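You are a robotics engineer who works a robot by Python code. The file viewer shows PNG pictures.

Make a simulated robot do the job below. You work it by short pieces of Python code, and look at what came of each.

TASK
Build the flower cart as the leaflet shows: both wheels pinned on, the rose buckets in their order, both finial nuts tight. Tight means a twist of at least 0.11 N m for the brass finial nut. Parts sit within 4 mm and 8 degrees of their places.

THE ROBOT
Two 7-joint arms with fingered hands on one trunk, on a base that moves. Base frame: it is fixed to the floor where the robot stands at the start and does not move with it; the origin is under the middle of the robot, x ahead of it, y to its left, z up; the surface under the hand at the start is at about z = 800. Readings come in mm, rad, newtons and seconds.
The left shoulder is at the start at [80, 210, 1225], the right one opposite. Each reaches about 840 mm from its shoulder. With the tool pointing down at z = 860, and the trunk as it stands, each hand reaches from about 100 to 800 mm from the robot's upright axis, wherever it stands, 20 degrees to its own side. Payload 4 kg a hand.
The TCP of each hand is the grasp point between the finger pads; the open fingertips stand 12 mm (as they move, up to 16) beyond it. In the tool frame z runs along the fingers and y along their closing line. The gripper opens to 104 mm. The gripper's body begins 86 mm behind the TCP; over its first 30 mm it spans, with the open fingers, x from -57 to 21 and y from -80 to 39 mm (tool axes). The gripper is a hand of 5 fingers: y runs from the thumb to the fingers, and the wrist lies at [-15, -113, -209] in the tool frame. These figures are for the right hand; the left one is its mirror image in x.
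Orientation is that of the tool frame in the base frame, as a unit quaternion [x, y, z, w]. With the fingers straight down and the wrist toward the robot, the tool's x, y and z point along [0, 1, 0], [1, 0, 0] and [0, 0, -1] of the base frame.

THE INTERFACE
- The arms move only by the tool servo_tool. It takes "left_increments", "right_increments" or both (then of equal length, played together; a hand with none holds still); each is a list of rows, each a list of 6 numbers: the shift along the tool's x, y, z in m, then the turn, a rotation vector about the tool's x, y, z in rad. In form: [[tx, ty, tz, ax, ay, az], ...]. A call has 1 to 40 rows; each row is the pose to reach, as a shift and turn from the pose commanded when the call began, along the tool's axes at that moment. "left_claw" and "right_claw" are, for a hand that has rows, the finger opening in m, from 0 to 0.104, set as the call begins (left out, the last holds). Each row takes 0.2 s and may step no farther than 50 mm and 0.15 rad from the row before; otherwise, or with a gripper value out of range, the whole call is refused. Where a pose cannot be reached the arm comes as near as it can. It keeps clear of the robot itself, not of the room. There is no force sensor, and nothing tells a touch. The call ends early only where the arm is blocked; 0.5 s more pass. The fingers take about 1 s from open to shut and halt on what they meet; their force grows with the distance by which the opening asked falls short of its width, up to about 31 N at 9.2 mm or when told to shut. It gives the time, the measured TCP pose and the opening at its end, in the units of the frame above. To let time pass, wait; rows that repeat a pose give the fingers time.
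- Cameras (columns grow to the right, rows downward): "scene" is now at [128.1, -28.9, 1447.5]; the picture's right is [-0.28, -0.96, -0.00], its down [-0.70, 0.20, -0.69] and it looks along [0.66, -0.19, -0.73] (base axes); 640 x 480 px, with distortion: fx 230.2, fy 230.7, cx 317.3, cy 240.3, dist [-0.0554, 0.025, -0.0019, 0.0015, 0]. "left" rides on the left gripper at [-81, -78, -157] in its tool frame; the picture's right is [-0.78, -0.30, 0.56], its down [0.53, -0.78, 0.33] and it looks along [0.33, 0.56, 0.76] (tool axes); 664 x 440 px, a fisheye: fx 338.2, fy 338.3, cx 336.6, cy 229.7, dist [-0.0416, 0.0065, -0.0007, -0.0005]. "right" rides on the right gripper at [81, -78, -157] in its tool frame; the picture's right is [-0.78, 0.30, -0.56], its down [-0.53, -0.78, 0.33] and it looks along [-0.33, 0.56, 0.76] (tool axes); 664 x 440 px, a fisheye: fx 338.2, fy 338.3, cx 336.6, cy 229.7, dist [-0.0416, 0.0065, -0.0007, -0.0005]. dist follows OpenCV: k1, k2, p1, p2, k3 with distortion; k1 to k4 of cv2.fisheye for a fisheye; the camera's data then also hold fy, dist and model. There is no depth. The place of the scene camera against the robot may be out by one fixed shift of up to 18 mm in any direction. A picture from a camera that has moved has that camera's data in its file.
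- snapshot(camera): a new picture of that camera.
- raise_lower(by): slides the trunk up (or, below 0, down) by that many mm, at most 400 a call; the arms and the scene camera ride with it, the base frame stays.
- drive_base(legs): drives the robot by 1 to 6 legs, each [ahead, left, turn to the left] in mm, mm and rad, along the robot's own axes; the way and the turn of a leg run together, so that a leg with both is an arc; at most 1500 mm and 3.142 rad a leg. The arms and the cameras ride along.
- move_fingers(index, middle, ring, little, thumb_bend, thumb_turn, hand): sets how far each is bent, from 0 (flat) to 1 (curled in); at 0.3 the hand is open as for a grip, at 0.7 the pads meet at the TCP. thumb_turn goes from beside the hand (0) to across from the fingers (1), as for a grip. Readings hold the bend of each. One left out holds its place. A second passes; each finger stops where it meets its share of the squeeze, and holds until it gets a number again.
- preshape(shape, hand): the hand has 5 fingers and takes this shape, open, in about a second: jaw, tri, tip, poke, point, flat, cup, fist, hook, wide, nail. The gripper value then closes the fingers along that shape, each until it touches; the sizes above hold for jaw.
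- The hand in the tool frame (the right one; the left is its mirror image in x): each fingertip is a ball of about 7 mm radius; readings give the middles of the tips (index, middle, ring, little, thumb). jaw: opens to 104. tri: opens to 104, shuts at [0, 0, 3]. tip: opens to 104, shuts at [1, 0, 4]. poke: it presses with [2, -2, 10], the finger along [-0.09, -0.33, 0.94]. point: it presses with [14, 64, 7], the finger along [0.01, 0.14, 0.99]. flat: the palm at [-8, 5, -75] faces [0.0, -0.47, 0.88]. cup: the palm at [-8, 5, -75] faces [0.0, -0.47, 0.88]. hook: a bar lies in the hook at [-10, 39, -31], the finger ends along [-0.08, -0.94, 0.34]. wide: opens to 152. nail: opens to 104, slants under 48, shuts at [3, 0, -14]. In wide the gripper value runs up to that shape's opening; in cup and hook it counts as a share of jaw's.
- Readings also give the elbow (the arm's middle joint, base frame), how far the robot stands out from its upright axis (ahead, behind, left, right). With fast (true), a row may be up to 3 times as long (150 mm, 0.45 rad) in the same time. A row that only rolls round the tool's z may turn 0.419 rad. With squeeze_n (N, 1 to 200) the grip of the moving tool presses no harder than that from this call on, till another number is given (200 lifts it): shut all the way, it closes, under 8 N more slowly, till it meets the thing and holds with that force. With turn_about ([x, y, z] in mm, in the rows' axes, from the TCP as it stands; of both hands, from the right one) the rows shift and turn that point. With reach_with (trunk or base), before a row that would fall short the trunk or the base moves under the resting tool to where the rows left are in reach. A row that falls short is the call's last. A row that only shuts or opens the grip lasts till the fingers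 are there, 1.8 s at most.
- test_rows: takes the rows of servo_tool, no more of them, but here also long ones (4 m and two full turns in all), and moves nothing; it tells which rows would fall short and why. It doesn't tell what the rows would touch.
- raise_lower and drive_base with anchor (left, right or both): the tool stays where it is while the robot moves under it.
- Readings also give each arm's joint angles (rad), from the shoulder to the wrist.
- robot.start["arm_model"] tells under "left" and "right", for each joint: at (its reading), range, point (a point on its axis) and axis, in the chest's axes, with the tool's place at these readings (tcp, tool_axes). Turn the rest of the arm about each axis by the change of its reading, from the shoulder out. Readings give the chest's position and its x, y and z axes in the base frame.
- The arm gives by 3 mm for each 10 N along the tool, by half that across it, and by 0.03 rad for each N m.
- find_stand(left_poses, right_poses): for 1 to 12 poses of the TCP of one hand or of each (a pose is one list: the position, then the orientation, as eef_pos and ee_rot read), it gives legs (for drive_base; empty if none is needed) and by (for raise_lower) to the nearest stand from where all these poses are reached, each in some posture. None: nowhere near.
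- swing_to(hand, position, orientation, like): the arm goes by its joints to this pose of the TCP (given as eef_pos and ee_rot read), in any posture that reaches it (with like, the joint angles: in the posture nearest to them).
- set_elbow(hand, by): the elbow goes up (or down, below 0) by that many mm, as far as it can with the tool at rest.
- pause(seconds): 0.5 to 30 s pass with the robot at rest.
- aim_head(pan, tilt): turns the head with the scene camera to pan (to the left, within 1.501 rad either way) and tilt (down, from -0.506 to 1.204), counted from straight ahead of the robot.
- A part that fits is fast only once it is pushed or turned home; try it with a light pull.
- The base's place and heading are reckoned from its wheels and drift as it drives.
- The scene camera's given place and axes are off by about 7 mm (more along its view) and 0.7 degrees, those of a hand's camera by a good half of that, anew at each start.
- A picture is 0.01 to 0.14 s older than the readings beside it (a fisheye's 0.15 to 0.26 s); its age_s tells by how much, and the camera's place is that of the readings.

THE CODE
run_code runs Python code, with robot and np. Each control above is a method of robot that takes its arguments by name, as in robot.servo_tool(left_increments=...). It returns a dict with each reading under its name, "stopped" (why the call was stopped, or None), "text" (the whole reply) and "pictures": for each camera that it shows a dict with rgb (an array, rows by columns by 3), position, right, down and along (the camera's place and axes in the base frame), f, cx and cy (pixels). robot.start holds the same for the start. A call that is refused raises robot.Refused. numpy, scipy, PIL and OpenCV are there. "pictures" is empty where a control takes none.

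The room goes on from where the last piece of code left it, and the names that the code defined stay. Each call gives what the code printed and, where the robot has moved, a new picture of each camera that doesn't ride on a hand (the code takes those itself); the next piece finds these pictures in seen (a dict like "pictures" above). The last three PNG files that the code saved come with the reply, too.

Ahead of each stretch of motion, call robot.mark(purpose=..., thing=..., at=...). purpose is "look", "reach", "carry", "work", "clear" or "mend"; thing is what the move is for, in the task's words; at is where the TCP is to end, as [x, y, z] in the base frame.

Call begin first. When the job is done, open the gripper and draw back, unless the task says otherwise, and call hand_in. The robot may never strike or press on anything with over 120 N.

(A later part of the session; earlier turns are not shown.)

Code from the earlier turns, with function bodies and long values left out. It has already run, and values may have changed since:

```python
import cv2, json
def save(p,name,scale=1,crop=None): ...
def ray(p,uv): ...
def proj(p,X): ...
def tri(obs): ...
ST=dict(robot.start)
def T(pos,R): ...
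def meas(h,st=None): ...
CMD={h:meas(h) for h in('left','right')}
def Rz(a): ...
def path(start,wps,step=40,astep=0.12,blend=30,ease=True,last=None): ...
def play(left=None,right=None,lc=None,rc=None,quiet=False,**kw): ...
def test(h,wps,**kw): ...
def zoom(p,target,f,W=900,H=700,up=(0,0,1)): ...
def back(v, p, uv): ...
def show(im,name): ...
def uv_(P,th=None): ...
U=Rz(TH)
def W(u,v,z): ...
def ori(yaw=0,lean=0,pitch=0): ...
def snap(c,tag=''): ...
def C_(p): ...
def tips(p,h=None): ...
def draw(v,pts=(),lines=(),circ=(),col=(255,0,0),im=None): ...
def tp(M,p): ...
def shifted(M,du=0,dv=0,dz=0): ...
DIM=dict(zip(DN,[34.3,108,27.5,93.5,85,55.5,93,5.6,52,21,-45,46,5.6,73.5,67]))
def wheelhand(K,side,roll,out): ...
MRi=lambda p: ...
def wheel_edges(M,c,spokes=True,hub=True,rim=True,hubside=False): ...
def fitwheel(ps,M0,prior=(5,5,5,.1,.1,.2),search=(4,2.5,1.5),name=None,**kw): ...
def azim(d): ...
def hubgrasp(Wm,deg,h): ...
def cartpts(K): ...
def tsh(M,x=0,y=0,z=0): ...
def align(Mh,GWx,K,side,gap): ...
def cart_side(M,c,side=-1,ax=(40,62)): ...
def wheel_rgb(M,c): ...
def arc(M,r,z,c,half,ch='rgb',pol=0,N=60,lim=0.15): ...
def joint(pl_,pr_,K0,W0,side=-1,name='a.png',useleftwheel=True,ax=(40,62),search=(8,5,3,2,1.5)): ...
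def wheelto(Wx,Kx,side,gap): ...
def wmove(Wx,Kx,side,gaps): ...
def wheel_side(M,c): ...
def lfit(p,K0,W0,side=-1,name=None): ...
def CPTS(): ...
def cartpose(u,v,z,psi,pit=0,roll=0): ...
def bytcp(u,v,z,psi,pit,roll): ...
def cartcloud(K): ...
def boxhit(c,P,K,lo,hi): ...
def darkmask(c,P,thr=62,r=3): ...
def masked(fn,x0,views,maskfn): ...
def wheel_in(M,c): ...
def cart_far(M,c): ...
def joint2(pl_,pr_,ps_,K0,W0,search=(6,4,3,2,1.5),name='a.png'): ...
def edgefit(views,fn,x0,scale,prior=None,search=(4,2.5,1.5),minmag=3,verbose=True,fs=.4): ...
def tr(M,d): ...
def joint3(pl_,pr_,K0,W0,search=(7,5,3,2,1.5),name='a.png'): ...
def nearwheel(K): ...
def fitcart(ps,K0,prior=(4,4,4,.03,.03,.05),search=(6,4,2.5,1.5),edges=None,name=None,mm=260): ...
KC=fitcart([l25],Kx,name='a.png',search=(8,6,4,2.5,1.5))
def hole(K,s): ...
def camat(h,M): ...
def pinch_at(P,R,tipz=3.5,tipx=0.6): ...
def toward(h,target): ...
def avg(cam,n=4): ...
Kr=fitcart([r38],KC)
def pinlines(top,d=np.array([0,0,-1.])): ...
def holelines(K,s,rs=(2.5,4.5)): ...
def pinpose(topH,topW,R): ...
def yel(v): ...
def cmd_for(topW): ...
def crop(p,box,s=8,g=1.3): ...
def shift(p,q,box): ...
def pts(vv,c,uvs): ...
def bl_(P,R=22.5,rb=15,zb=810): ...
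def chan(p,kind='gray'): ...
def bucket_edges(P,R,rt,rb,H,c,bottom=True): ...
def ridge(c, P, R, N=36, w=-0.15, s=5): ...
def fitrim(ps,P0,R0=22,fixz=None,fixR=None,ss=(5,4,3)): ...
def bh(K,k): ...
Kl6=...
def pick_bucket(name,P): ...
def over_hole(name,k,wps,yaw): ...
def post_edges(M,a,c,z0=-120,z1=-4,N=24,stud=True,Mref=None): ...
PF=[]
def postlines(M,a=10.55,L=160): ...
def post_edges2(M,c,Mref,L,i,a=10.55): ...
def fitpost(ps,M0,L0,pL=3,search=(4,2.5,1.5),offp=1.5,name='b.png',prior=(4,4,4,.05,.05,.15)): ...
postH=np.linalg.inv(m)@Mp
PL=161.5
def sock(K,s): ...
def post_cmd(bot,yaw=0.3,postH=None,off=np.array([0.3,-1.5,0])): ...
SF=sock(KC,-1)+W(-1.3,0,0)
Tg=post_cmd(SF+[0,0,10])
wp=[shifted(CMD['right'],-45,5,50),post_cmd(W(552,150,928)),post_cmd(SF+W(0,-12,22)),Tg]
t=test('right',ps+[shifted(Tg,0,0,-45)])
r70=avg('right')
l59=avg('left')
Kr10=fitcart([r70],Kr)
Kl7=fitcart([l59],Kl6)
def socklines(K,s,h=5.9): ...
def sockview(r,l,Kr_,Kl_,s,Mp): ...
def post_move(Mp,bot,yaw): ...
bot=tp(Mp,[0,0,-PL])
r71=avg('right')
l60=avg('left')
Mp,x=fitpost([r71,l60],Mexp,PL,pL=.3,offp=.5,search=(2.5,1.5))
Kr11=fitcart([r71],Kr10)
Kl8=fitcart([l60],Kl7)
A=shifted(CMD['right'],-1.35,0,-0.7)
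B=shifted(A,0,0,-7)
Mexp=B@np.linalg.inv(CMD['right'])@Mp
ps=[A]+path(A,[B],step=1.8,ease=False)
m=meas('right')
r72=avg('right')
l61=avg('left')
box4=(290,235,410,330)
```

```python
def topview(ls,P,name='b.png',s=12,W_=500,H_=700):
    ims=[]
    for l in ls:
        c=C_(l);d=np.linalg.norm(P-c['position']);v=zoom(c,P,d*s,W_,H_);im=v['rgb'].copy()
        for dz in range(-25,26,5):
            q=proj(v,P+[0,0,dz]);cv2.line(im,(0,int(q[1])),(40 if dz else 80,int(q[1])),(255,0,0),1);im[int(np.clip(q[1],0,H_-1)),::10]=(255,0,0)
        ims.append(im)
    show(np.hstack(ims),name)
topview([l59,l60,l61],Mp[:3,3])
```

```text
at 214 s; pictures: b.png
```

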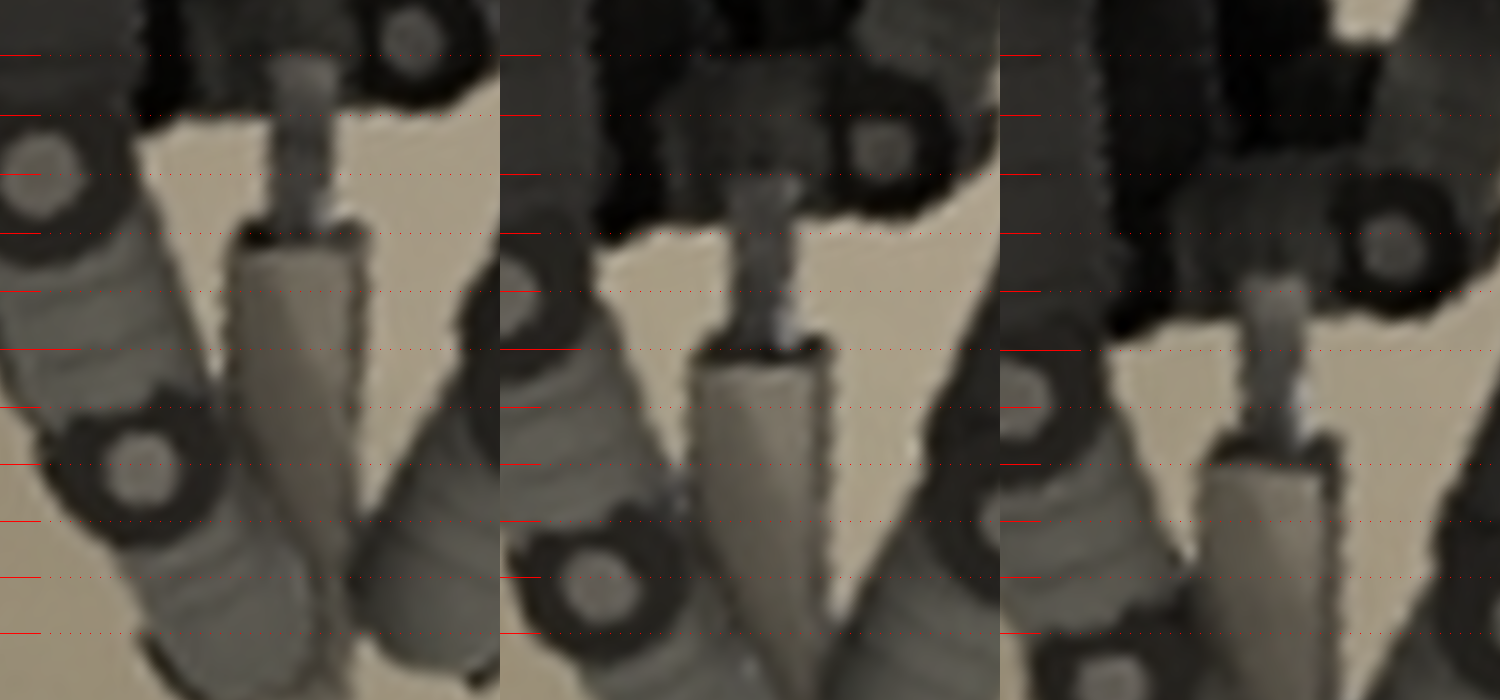

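```python
B=shifted(CMD['right'],0,0,-22)
robot.mark(purpose='work',thing='first post',at=list(B[:3,3]))
Mexp=shifted(Mexp,0,0,-22)
ps=path(CMD['right'],[B],step=3.2,ease=False);play(right=ps+[ps[-1]]);m=meas('right')
r73=avg('right');l62=avg('left')
topview([l61,l62],Mp[:3,3]+[0,0,-20],name='c.png');show(np.hstack([crop(p,box4,6) for p in(r72,r73)]),'b.png')
print('cart',shift(l61,l62,(410,195,495,270)),ST['right_fingertips'])
```

```text
right pos [ 596.4   68.  1004.8] err [0.2 0.1 0.9] rot err [-0.001  0.     0.   ] grip 0.8 q [-0.504, 0.389, -0.827, 1.621, -0.367, -1.702, 1.267]
cart (array([-0.05,  0.03], dtype=float32), 0.996) [[8.2, 7.3, 3.9], [-8.8, 4.7, 2.8], [-24.9, -7.5, -57.3], [-35.4, -6.4, -62.7], [-0.2, -8.7, 2.9]]
at 216 s; pictures: scene, c.png, b.png
```

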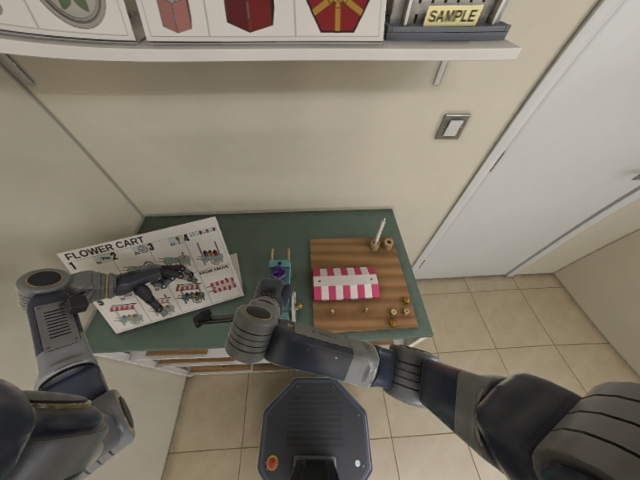

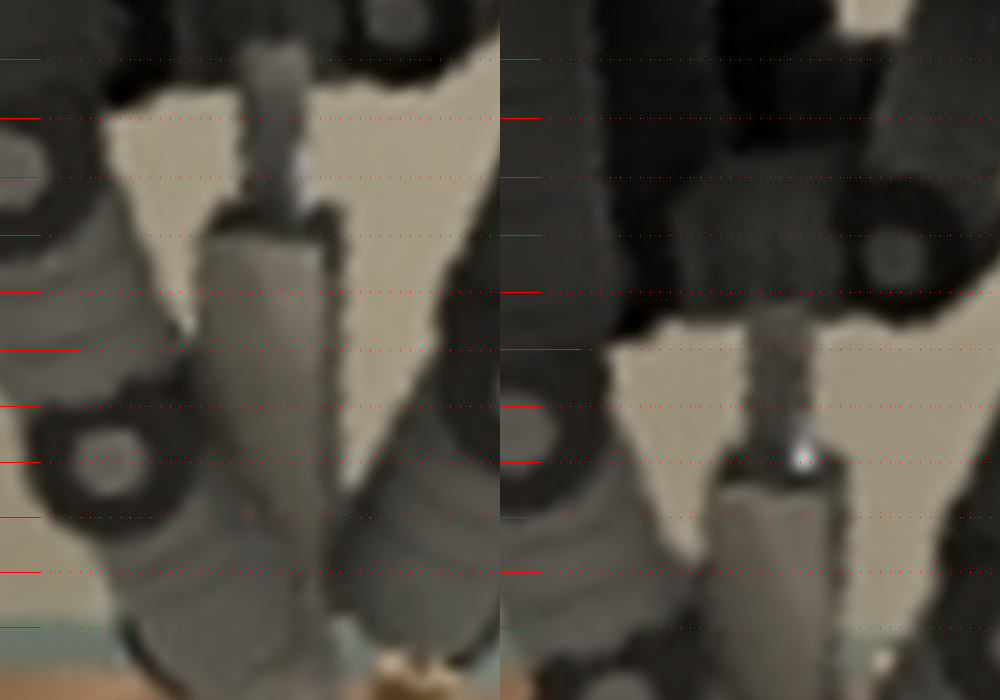

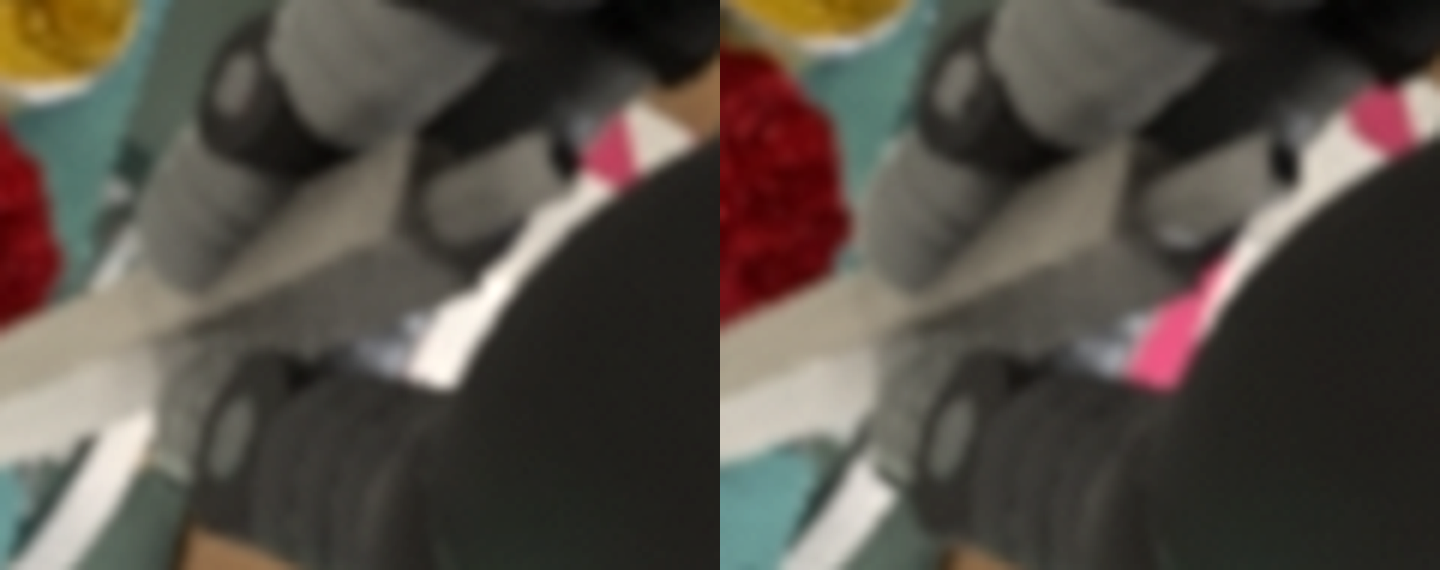

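```python
B=shifted(CMD['right'],0,0,-8)
robot.mark(purpose='work',thing='first post',at=list(B[:3,3]))
ps=path(CMD['right'],[B],step=2,ease=False);play(right=ps+[ps[-1]]);m=meas('right')
r74=avg('right');l63=avg('left')
topview([l62,l63],Mp[:3,3]+[0,0,-30],name='c.png');show(np.hstack([crop(p,box4,6) for p in(r73,r74)]),'b.png')
print('cart',shift(l62,l63,(410,195,495,270)),ST['right_fingertips'])
```

```text
right pos [597.   68.7 998.2] err [0.8 0.8 2.3] rot err [-0.001 -0.002  0.   ] grip 0.0 q [-0.501, 0.379, -0.829, 1.606, -0.374, -1.677, 1.272]
cart (array([-0.24, -0.09], dtype=float32), 0.989) [[10.7, 6.0, 4.8], [-9.6, 2.8, 3.5], [-24.9, -7.5, -57.3], [-35.4, -6.4, -62.7], [-0.2, -8.7, 2.9]]
at 217 s; pictures: scene, c.png, b.png
```

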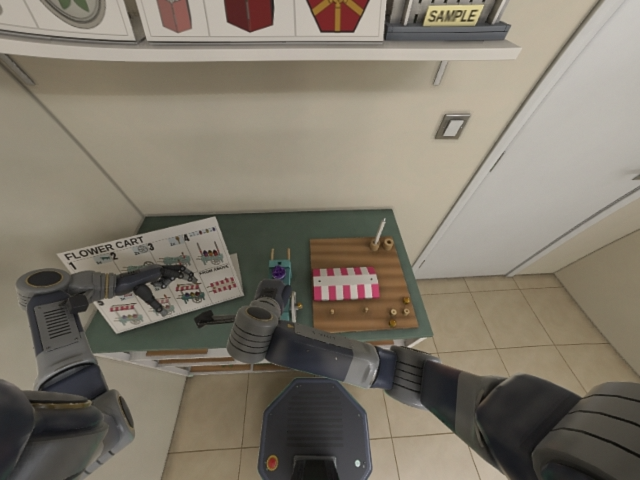

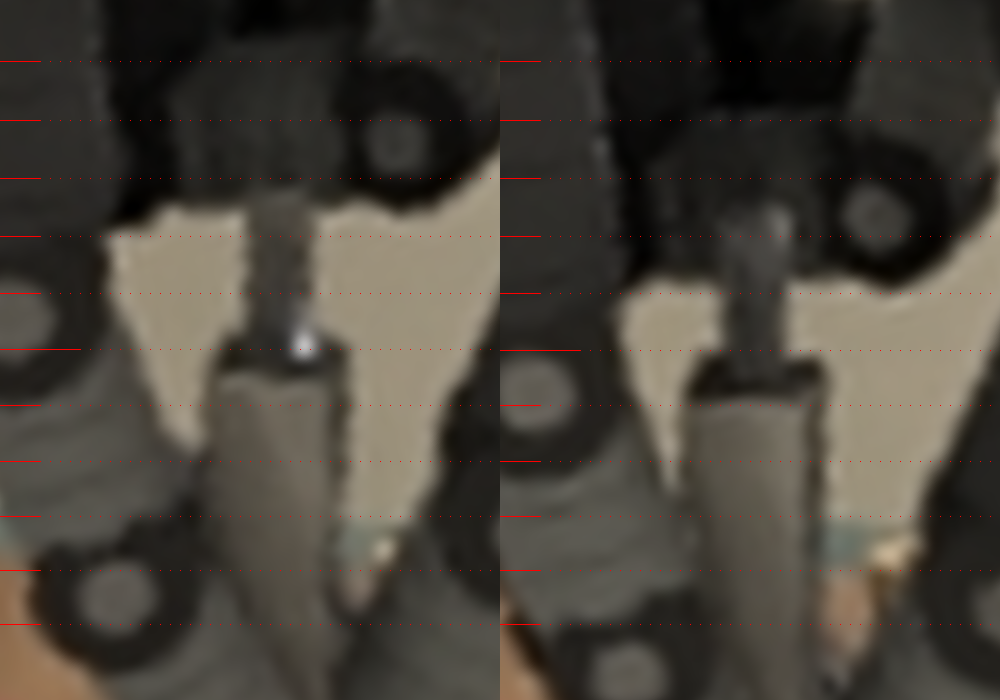

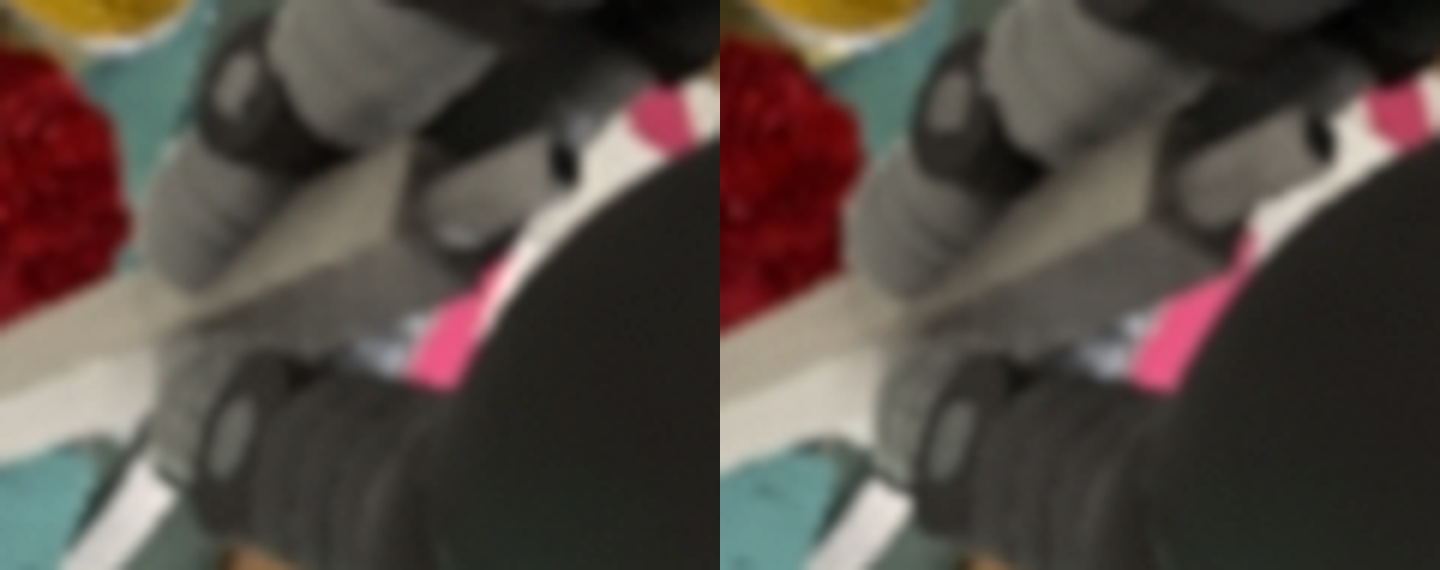

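```python
B=shifted(CMD['right'],0,0,5.5)
robot.mark(purpose='work',thing='first post',at=list(B[:3,3]))
ps=path(CMD['right'],[B],step=2,ease=False);play(right=ps+[ps[-1]]);m=meas('right')
r75=avg('right');l64=avg('left')
topview([l63,l64],Mp[:3,3]+[0,0,-30],name='c.png');show(np.hstack([crop(p,box4,6) for p in(r74,r75)]),'b.png')
print('cart',shift(l63,l64,(410,195,495,270)),shift(l63,l64,(485,180,530,250)),ST['right_fingertips'])
```

```text
right pos [ 595.8   69.9 1001.2] err [-0.4  2.  -0.2] rot err [-0.001  0.     0.   ] grip 0.0 q [-0.504, 0.382, -0.827, 1.614, -0.37, -1.691, 1.269]
cart (array([0.34, 0.11], dtype=float32), 0.985) (array([0.29, 0.17], dtype=float32), 0.97) [[10.7, 6.0, 4.8], [-9.5, 4.8, 5.0], [-24.9, -7.5, -57.3], [-35.4, -6.4, -62.7], [-0.2, -8.7, 2.9]]
at 218 s; pictures: scene, c.png, b.png
```

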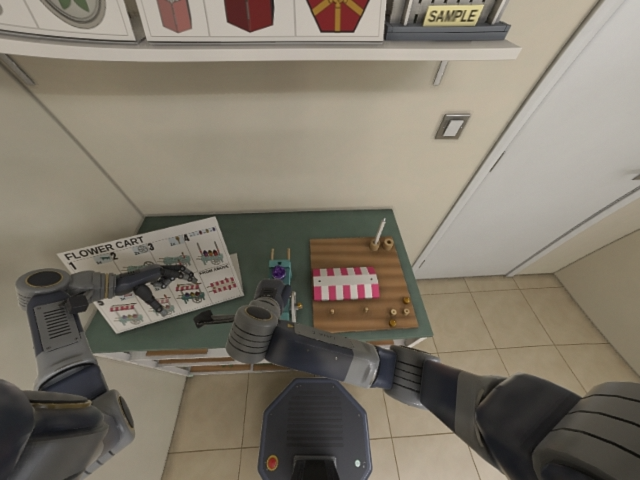

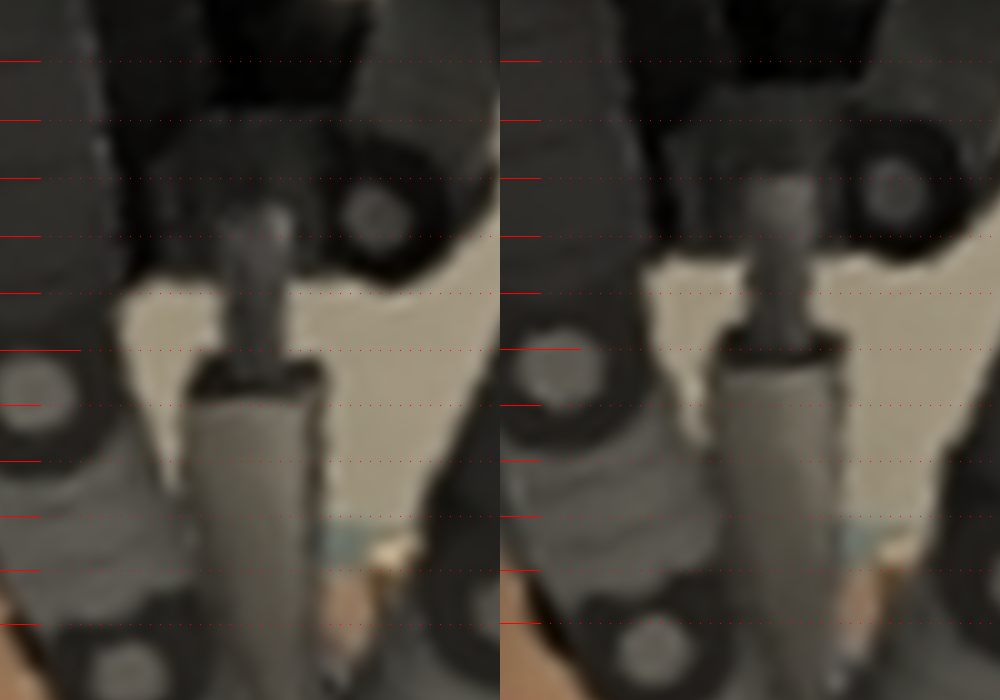

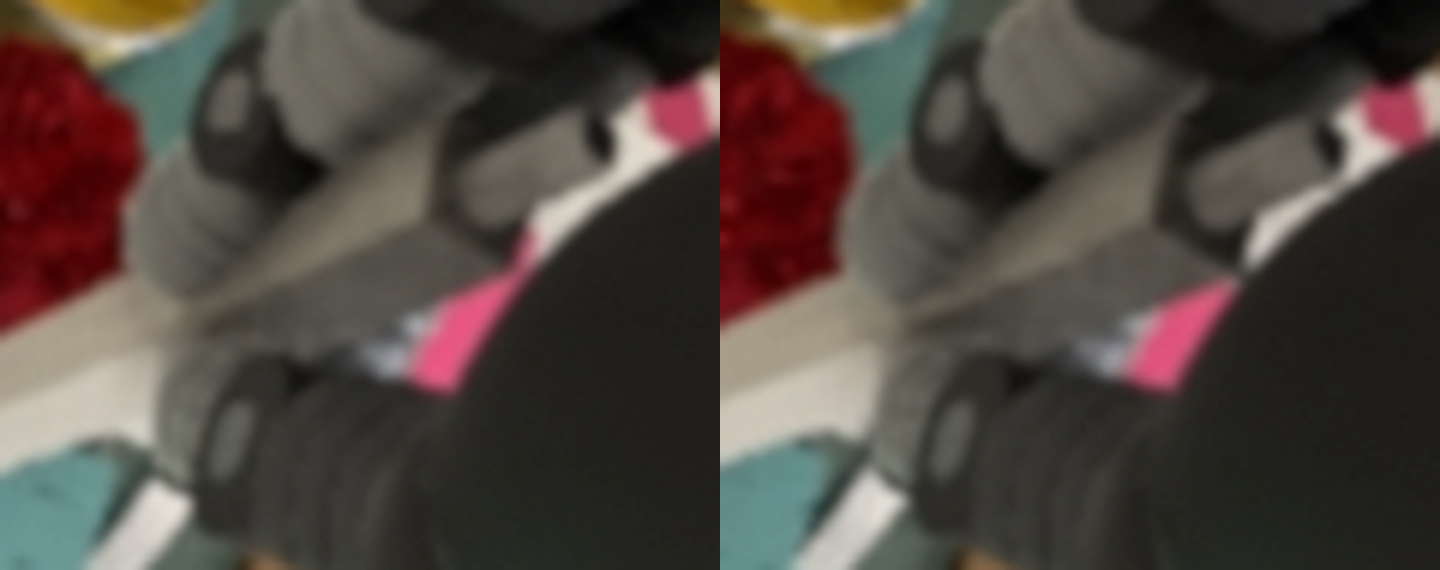

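```python
B=shifted(CMD['right'],0,0,-4.5)
robot.mark(purpose='work',thing='first post',at=list(B[:3,3]))
play(right=path(CMD['right'],[B],step=2.3,ease=False),quiet=True)
w1=shifted(B,0,0,68)
robot.mark(purpose='clear',thing='first post',at=list(w1[:3,3]))
play(right=[B],rc=34,quiet=True)
prePost=pinch_at(PF[0][:3,3]+[0,0,36],ori(-1),tipz=3.3,tipx=0)
ps=path(B,[shifted(w1,0,0,6),shifted(prePost,-15,18,42),prePost],step=38,blend=22,last=11)
print([uv_(p[:3,3]).round(0) for p in ps])
robot.mark(purpose='reach',thing='second post',at=list(prePost[:3,3]))
play(right=ps+[ps[-1]]);m=meas('right')
r76=avg('right',2);l65=avg('left');save(l65,'a.png',2)
cr=C_(r76);cl=C_(l65);P1=PF[0][:3,3]
v=zoom(cr,P1,2000,700,800);vl=zoom(cl,P1,5000,700,800)
show(np.hstack([draw(v,lines=postlines(PF[0]),pts=tips(r76)[[0,1,4]]),draw(vl,lines=postlines(PF[0]),pts=tips(r76)[[0,1,4]])]),'b.png')
Kl9=fitcart([l65],Kl8);Mf=T(sock(Kl9,-1)+[0,0,131.5],U)
vl=zoom(cl,Mf[:3,3]+[0,0,-55],2200,500,1200);show(np.hstack([vl['rgb'],draw(vl,lines=postlines(Mf,L=131.5))]),'c.png')
```

```text
[array([ 544.,  254., 1021.]), array([ 545.,  252., 1057.]), array([ 560.,  234., 1070.]), array([ 585.,  205., 1068.]), array([ 609.,  176., 1067.]), array([ 633.,  147., 1066.]), array([ 658.,  118., 1064.]), array([ 682.,   88., 1063.]), array([ 707.,   59., 1061.]), array([ 731.,   30., 1060.]), array([ 755.,    1., 1058.]), array([ 780.,  -28., 1057.]), array([ 804.,  -57., 1055.]), array([ 827.,  -84., 1053.]), array([ 840., -100., 1038.]), array([ 847., -108., 1021.]), array([ 850., -112., 1011.])]
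right pos [ 770.6 -375.6 1010.2] err [-0.2  0.8 -1.2] rot err [-0.004  0.002 -0.005] grip 34.9 q [0.314, 0.733, -0.429, 1.07, 0.253, -1.1, 0.051]
n 109 med 0.61 in 0.5
cart axle [606.  250.  843.4] x [ 0.079 -0.996  0.035] y [0.996 0.08  0.043]
at 225 s; pictures: scene, a.png, b.png, c.png
```

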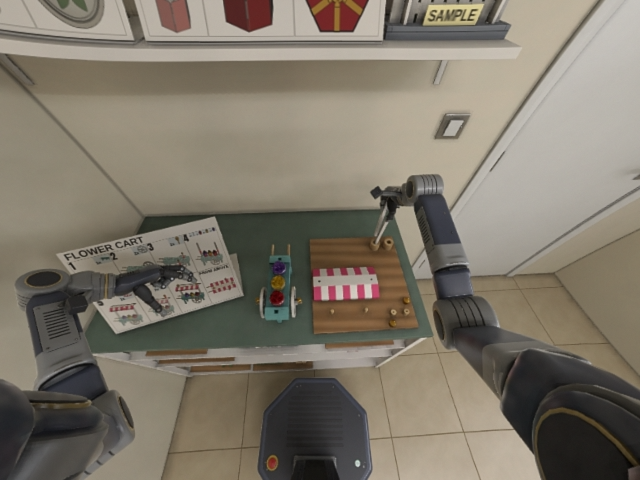

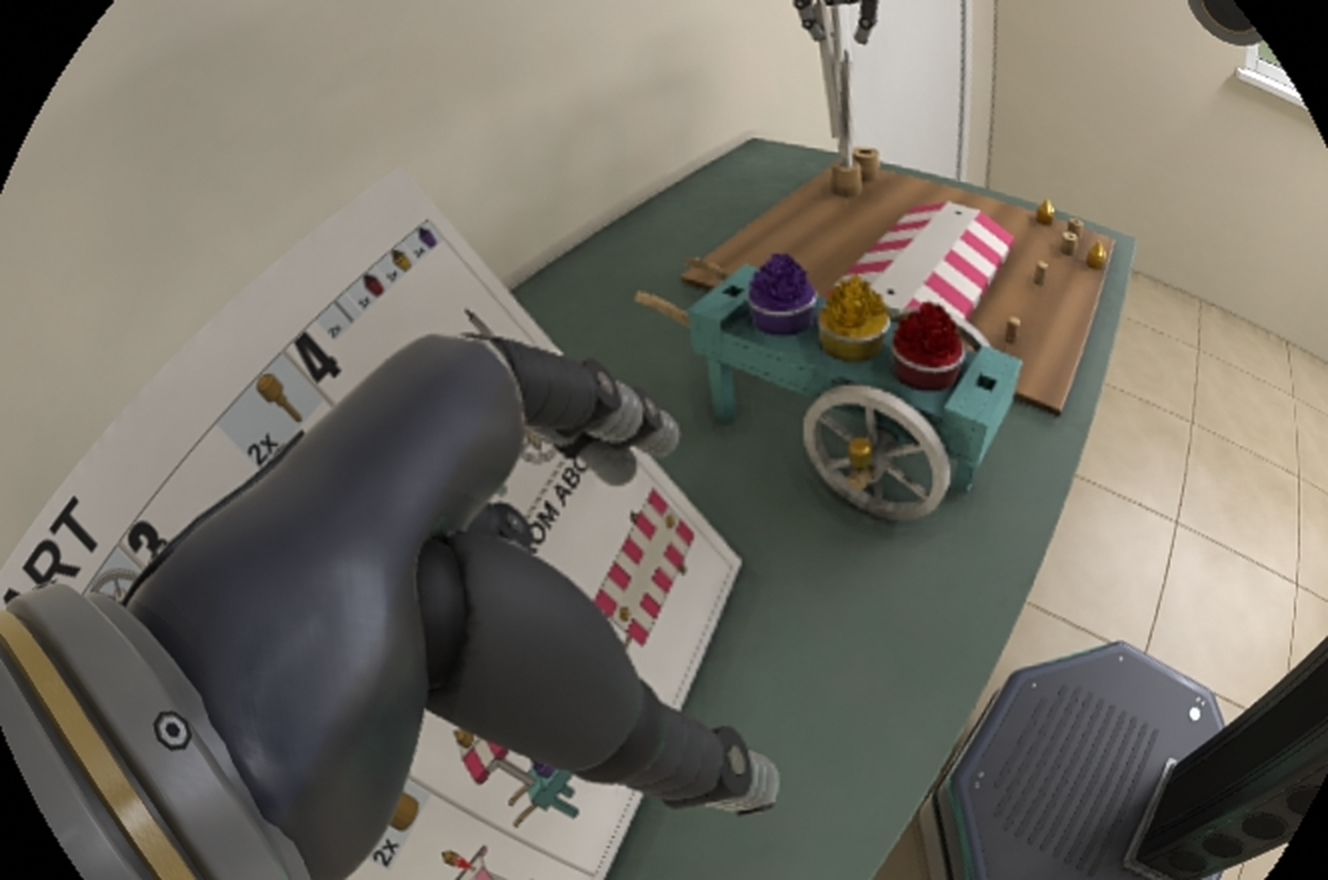

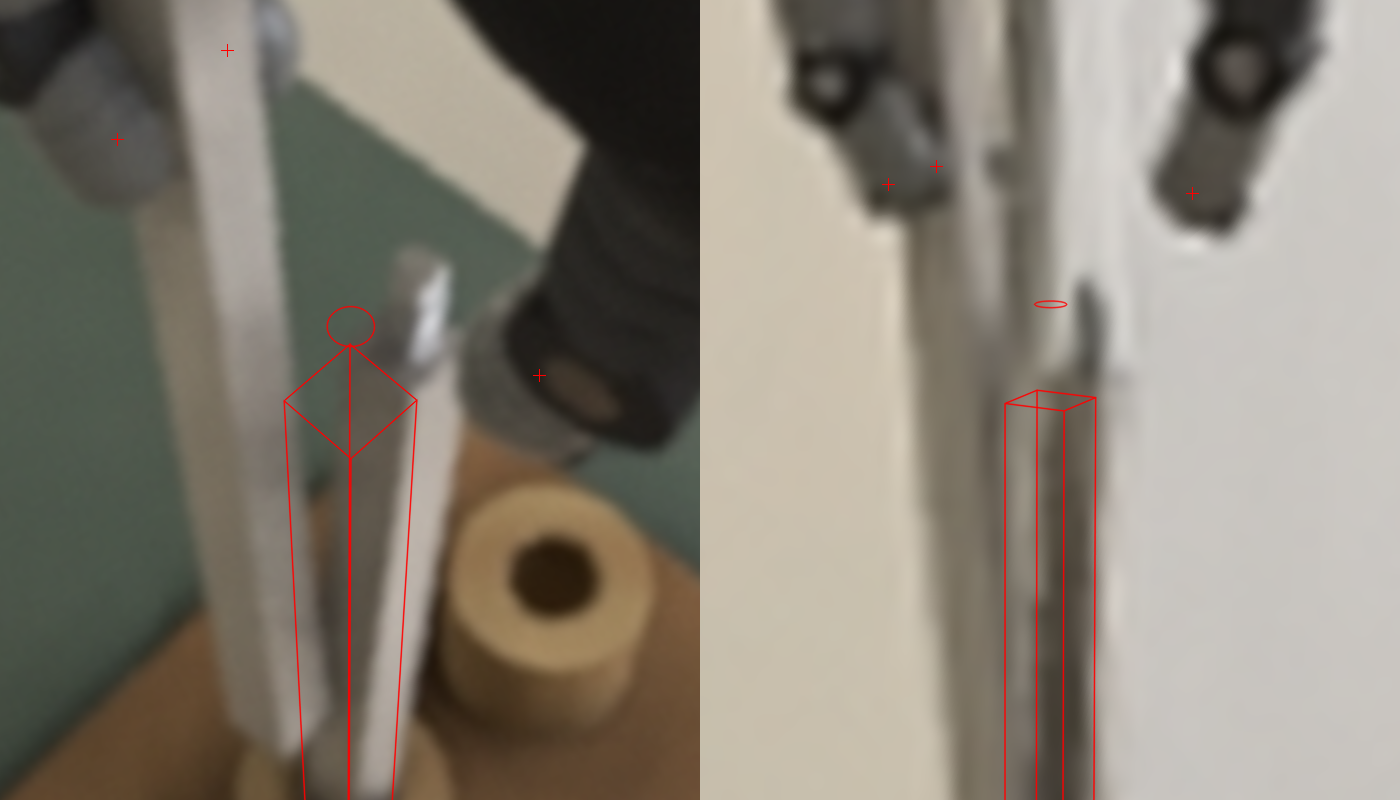

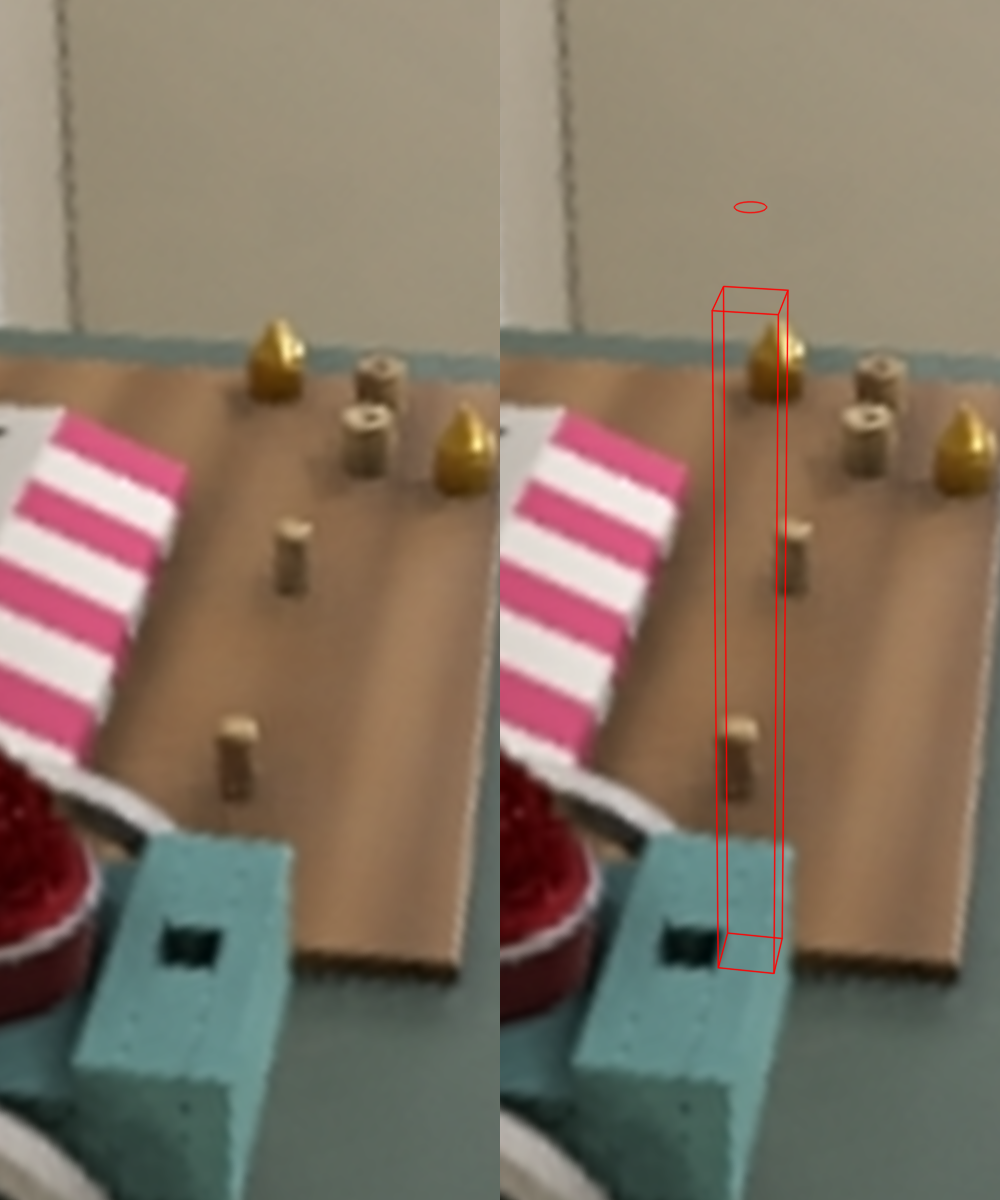

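```python
r77=avg('right');l66=avg('left');s16=snap('scene');save(r77,'a.png',2);print(ST['right_fingertips'],ST['right_grip_width'],ST['right_bend'])
cr=C_(r77);cl=C_(l66);cs=C_(s16)
t0=W(860,-112,960)
v=zoom(cr,t0+[0,0,40],1100,700,1200);vl=zoom(cl,t0,4000,600,1200);vs_=zoom(cs,t0,3000,500,1200)
show(np.hstack([v['rgb'],vl['rgb'],vs_['rgb']]),'b.png')
```

```text
[[8.3, 24.5, 4.0], [-7.4, 24.8, 3.9], [-25.0, -7.1, -56.3], [-35.9, -7.9, -62.1], [0.0, -24.7, 2.6]] 34.9 [0.57, 0.57, 0.95, 0.96, 0.56, 1.0]
at 225 s; pictures: a.png, b.png
```

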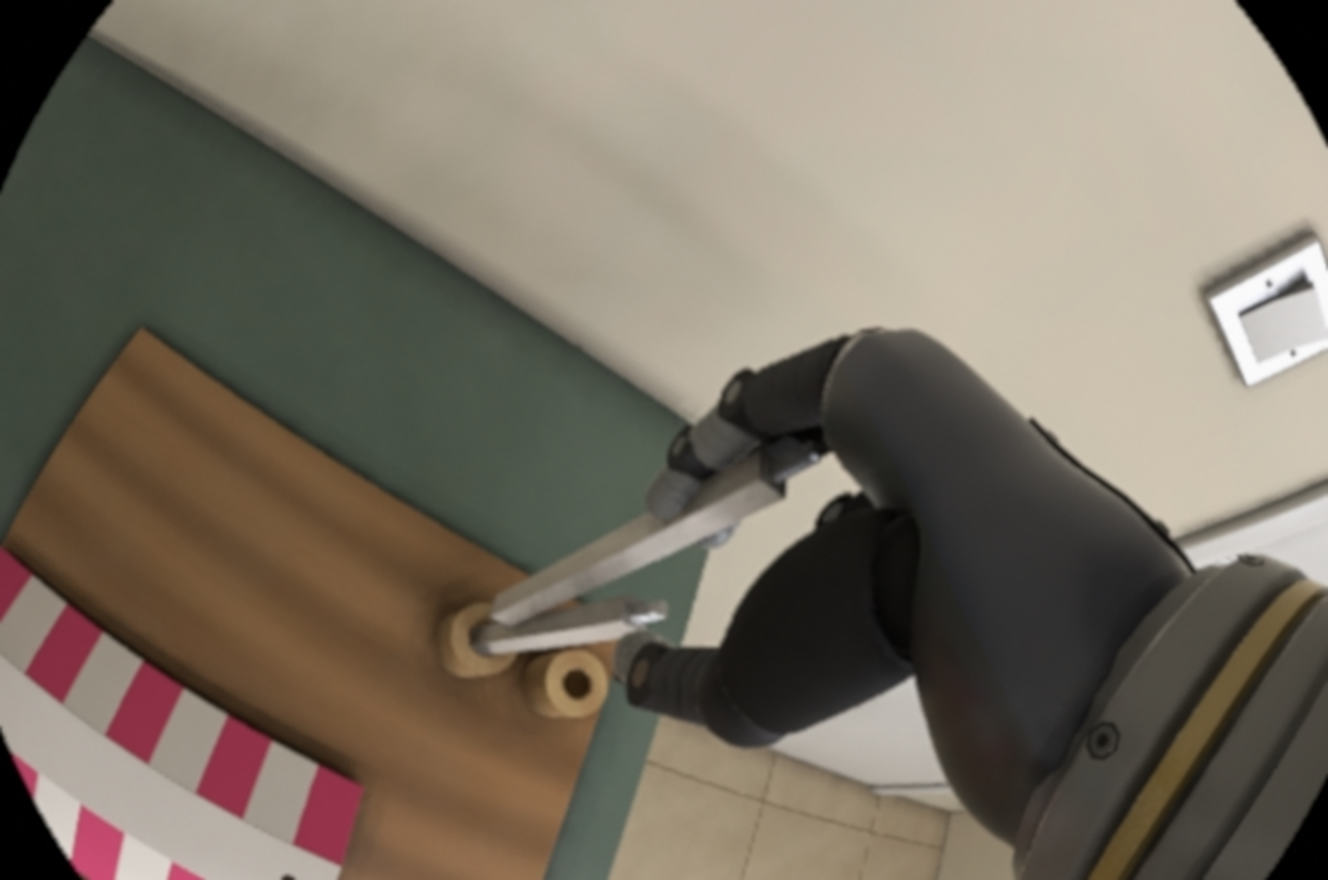

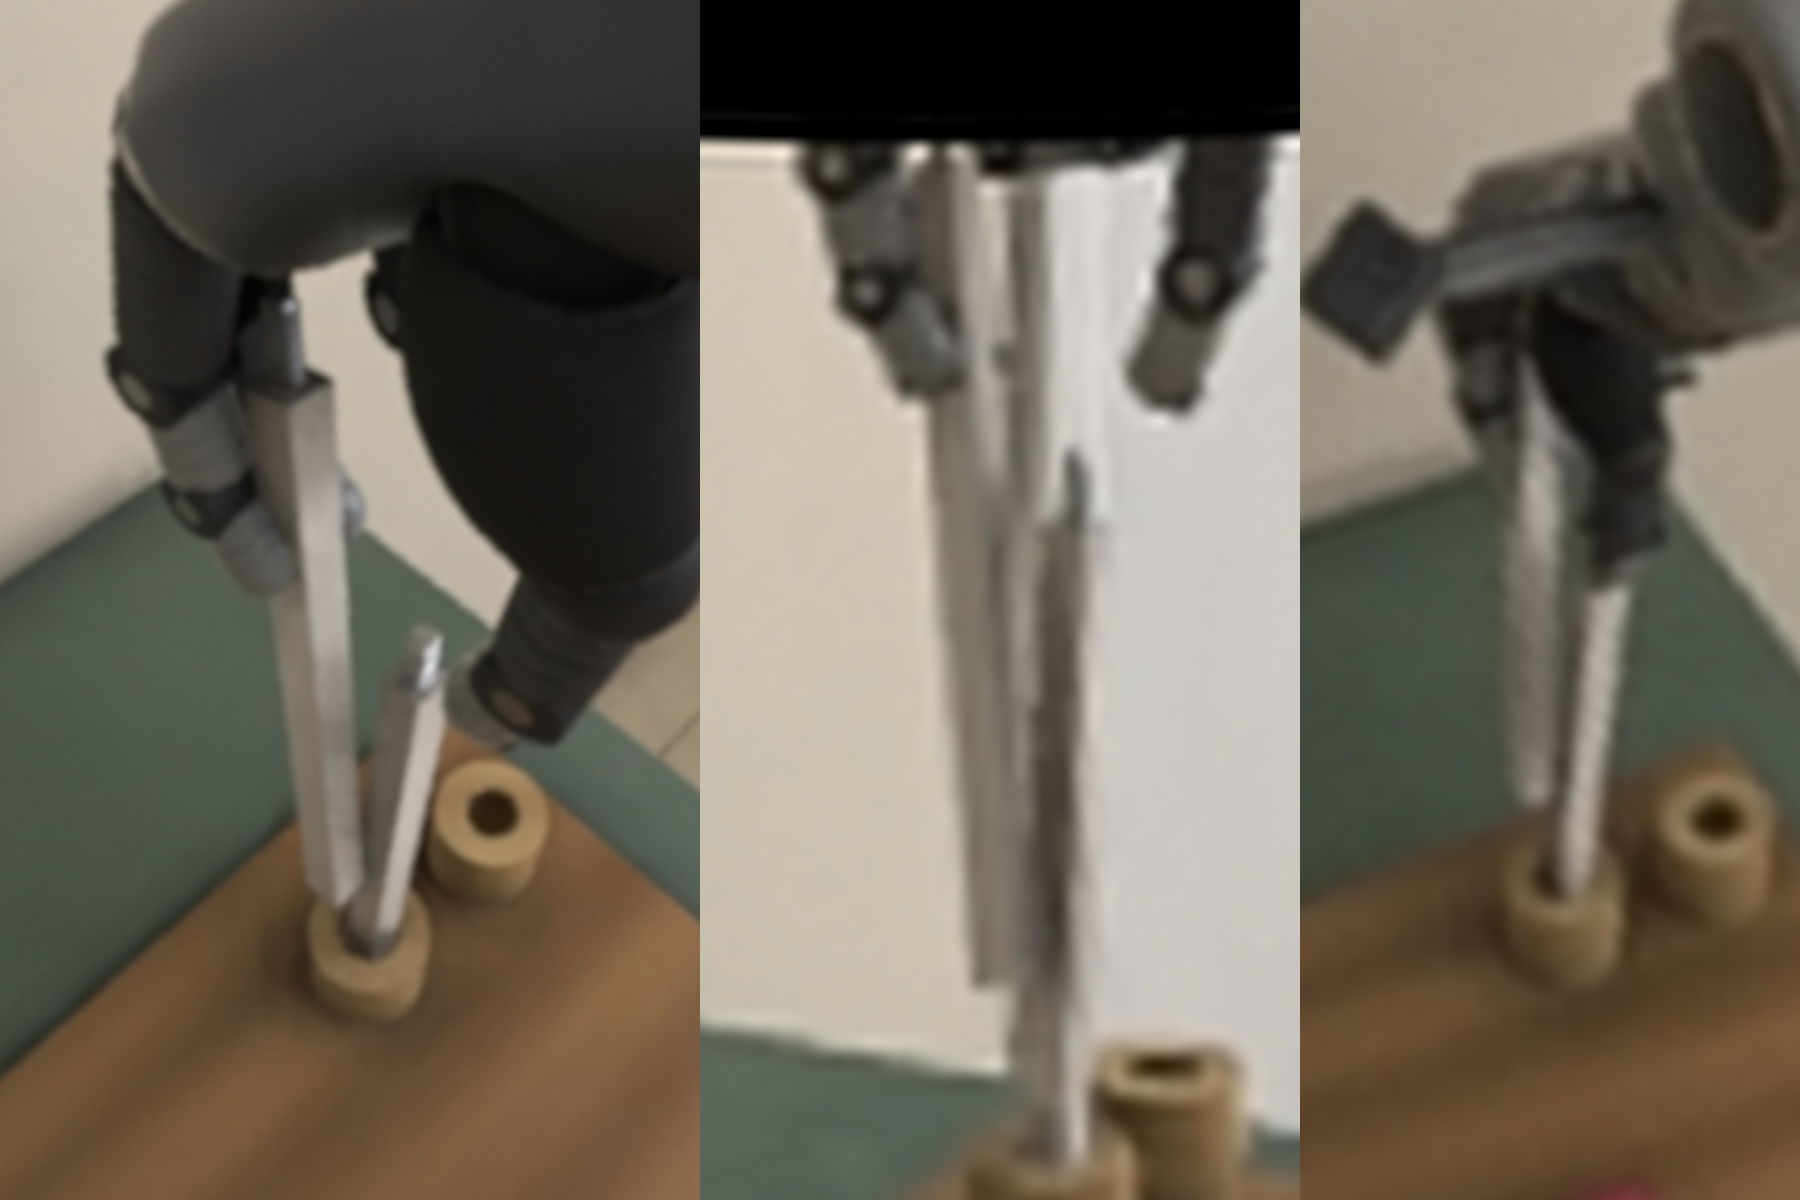

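```python
m=meas('right')
a=[(cr,back(v,cr,(289,385))),(cl,back(vl,cl,(250,160)))]
Xb,e=tri([(cr,back(v,cr,(338,880))),(cl,back(vl,cl,(305,980))),(cs,back(vs_,cs,(232,795)))]);print('bot',uv_(Xb),e)
d=ray(cr,back(v,cr,(288,381)));ts=np.linspace(100,250,600);P=cr['position']+ts[:,None]*d
i=np.argmin(abs(np.linalg.norm(P-Xb,axis=1)-PL)+(ts>200)*100);Xt=P[i];print('top',uv_(Xt),tp(np.linalg.inv(m),Xt))
z=(Xt-Xb)/np.linalg.norm(Xt-Xb);x_=W(1,0,0)-z*(z@W(1,0,0));x_/=np.linalg.norm(x_)
Mh=T(Xt,np.c_[x_,np.cross(z,x_),z])
Mh,x=fitpost([r77],Mh,PL,pL=.3,search=(3,2,1.5),name='a.png',prior=(3,3,2,.02,.02,.3));print(np.linalg.inv(m)@Mh)
X2,e=tri([(cr,back(v,cr,(428,634))),(cl,back(vl,cl,(376,452)))]);print('post2 tip',uv_(X2),e)
K0=shifted(Kl8,19,-3,0);Kl9=fitcart([l66],K0,name='c.png',prior=(6,6,1,.01,.01,.05))
```

```text
bot [ 855.308 -103.878  883.449] [array([-0.4,  0.8]), array([-0.3,  0. ]), array([ 0.1, -0.1])]
top [ 875.639 -113.065 1043.456] [ -1.058  25.674 -33.269]
n 103 med 0.12 in 0.98
top [ 876.  -113.  1043.3] bot [ 856.2 -102.9  883.3] L 161.5 off [0. 0.] z [ 0.122 -0.063  0.991] yaw 5.9
[[  0.125   0.99   -0.064  -1.032]
 [  0.986  -0.116   0.123  25.988]
 [  0.114  -0.079  -0.99  -33.07 ]
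 [  0.      0.      0.      1.   ]]
post2 tip [ 849.042 -122.899  989.142] [array([-0. ,  0.5]), array([-0.1, -0. ])]
n 193 med 0.2 in 0.83
cart axle [614.1 255.4 848.6] x [-0.006 -1.     0.016] y [ 1.    -0.006  0.   ]
at 225 s; pictures: a.png, c.png
```

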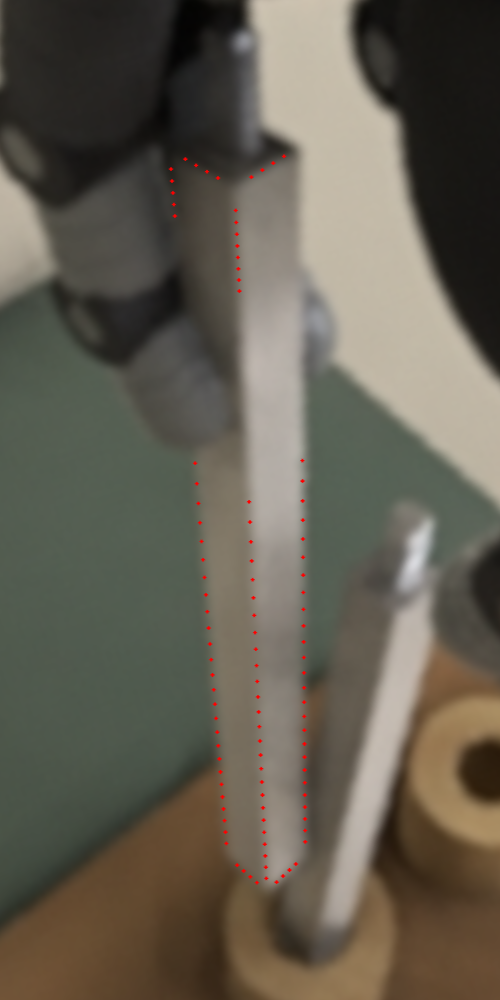

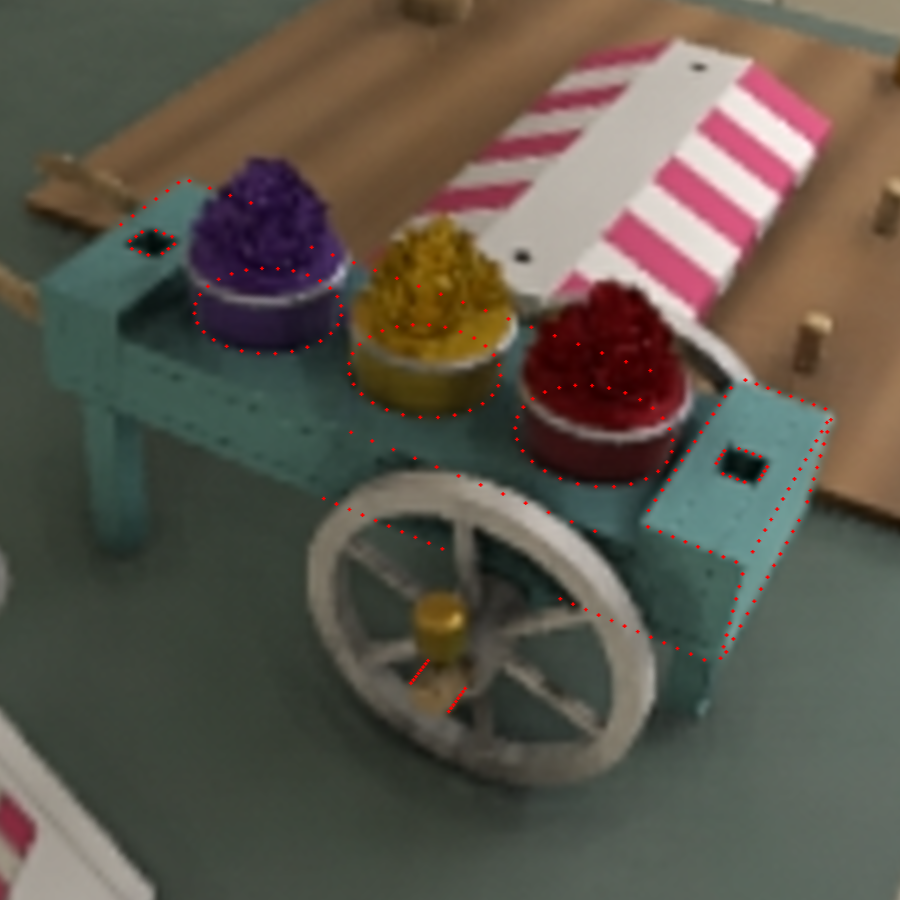

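```python
A=shifted(CMD['right'],2,45,32)
robot.mark(purpose='mend',thing='first post',at=list(A[:3,3]))
ps=path(CMD['right'],[shifted(CMD['right'],3,16,6),A],step=14,blend=10,last=7);play(right=ps+[ps[-1]])
r78=avg('right');l67=avg('left');save(r78,'a.png',2);m2=meas('right');print(ST['right_fingertips'])
Mh2=m2@np.linalg.inv(m)@Mh
Mh2,x=fitpost([r78],Mh2,PL,pL=.3,search=(8,5,3,2,1.5),name='c.png',prior=(2,2,1,.1,.1,.2));
Mh2,x=fitpost([r78,l67],Mh2,PL,pL=.3,search=(3,2,1.5),name='b.png',prior=(2,2,1,.1,.1,.2));m=m2;print(np.linalg.inv(m)@Mh2)
```

```text
right pos [ 785.9 -334.4 1044. ] err [-1.1 -0.1  0.6] rot err [-0.004  0.002 -0.005] grip 34.2 q [0.232, 0.768, -0.438, 1.136, 0.206, -1.201, 0.164]
[[8.3, 24.5, 4.0], [-9.2, 24.5, 4.3], [-25.0, -7.1, -56.3], [-35.9, -7.9, -62.1], [0.0, -24.7, 2.6]]
n 104 med 0.09 in 0.96
top [ 875.9  -68.1 1077.4] bot [861.9 -63.7 916.6] L 161.5 off [0. 0.] z [ 0.086 -0.027  0.996] yaw 4.2
n 163 med 0.11 in 0.96
top [ 875.7  -67.9 1077.6] bot [861.9 -63.6 916.8] L 161.5 off [0.8 0.8] z [ 0.086 -0.027  0.996] yaw 4.3
[[  0.097   0.995  -0.029   0.111]
 [  0.992  -0.094   0.085  24.267]
 [  0.082  -0.037  -0.996 -33.656]
 [  0.      0.      0.      1.   ]]
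at 227 s; pictures: scene, a.png, c.png, b.png
```

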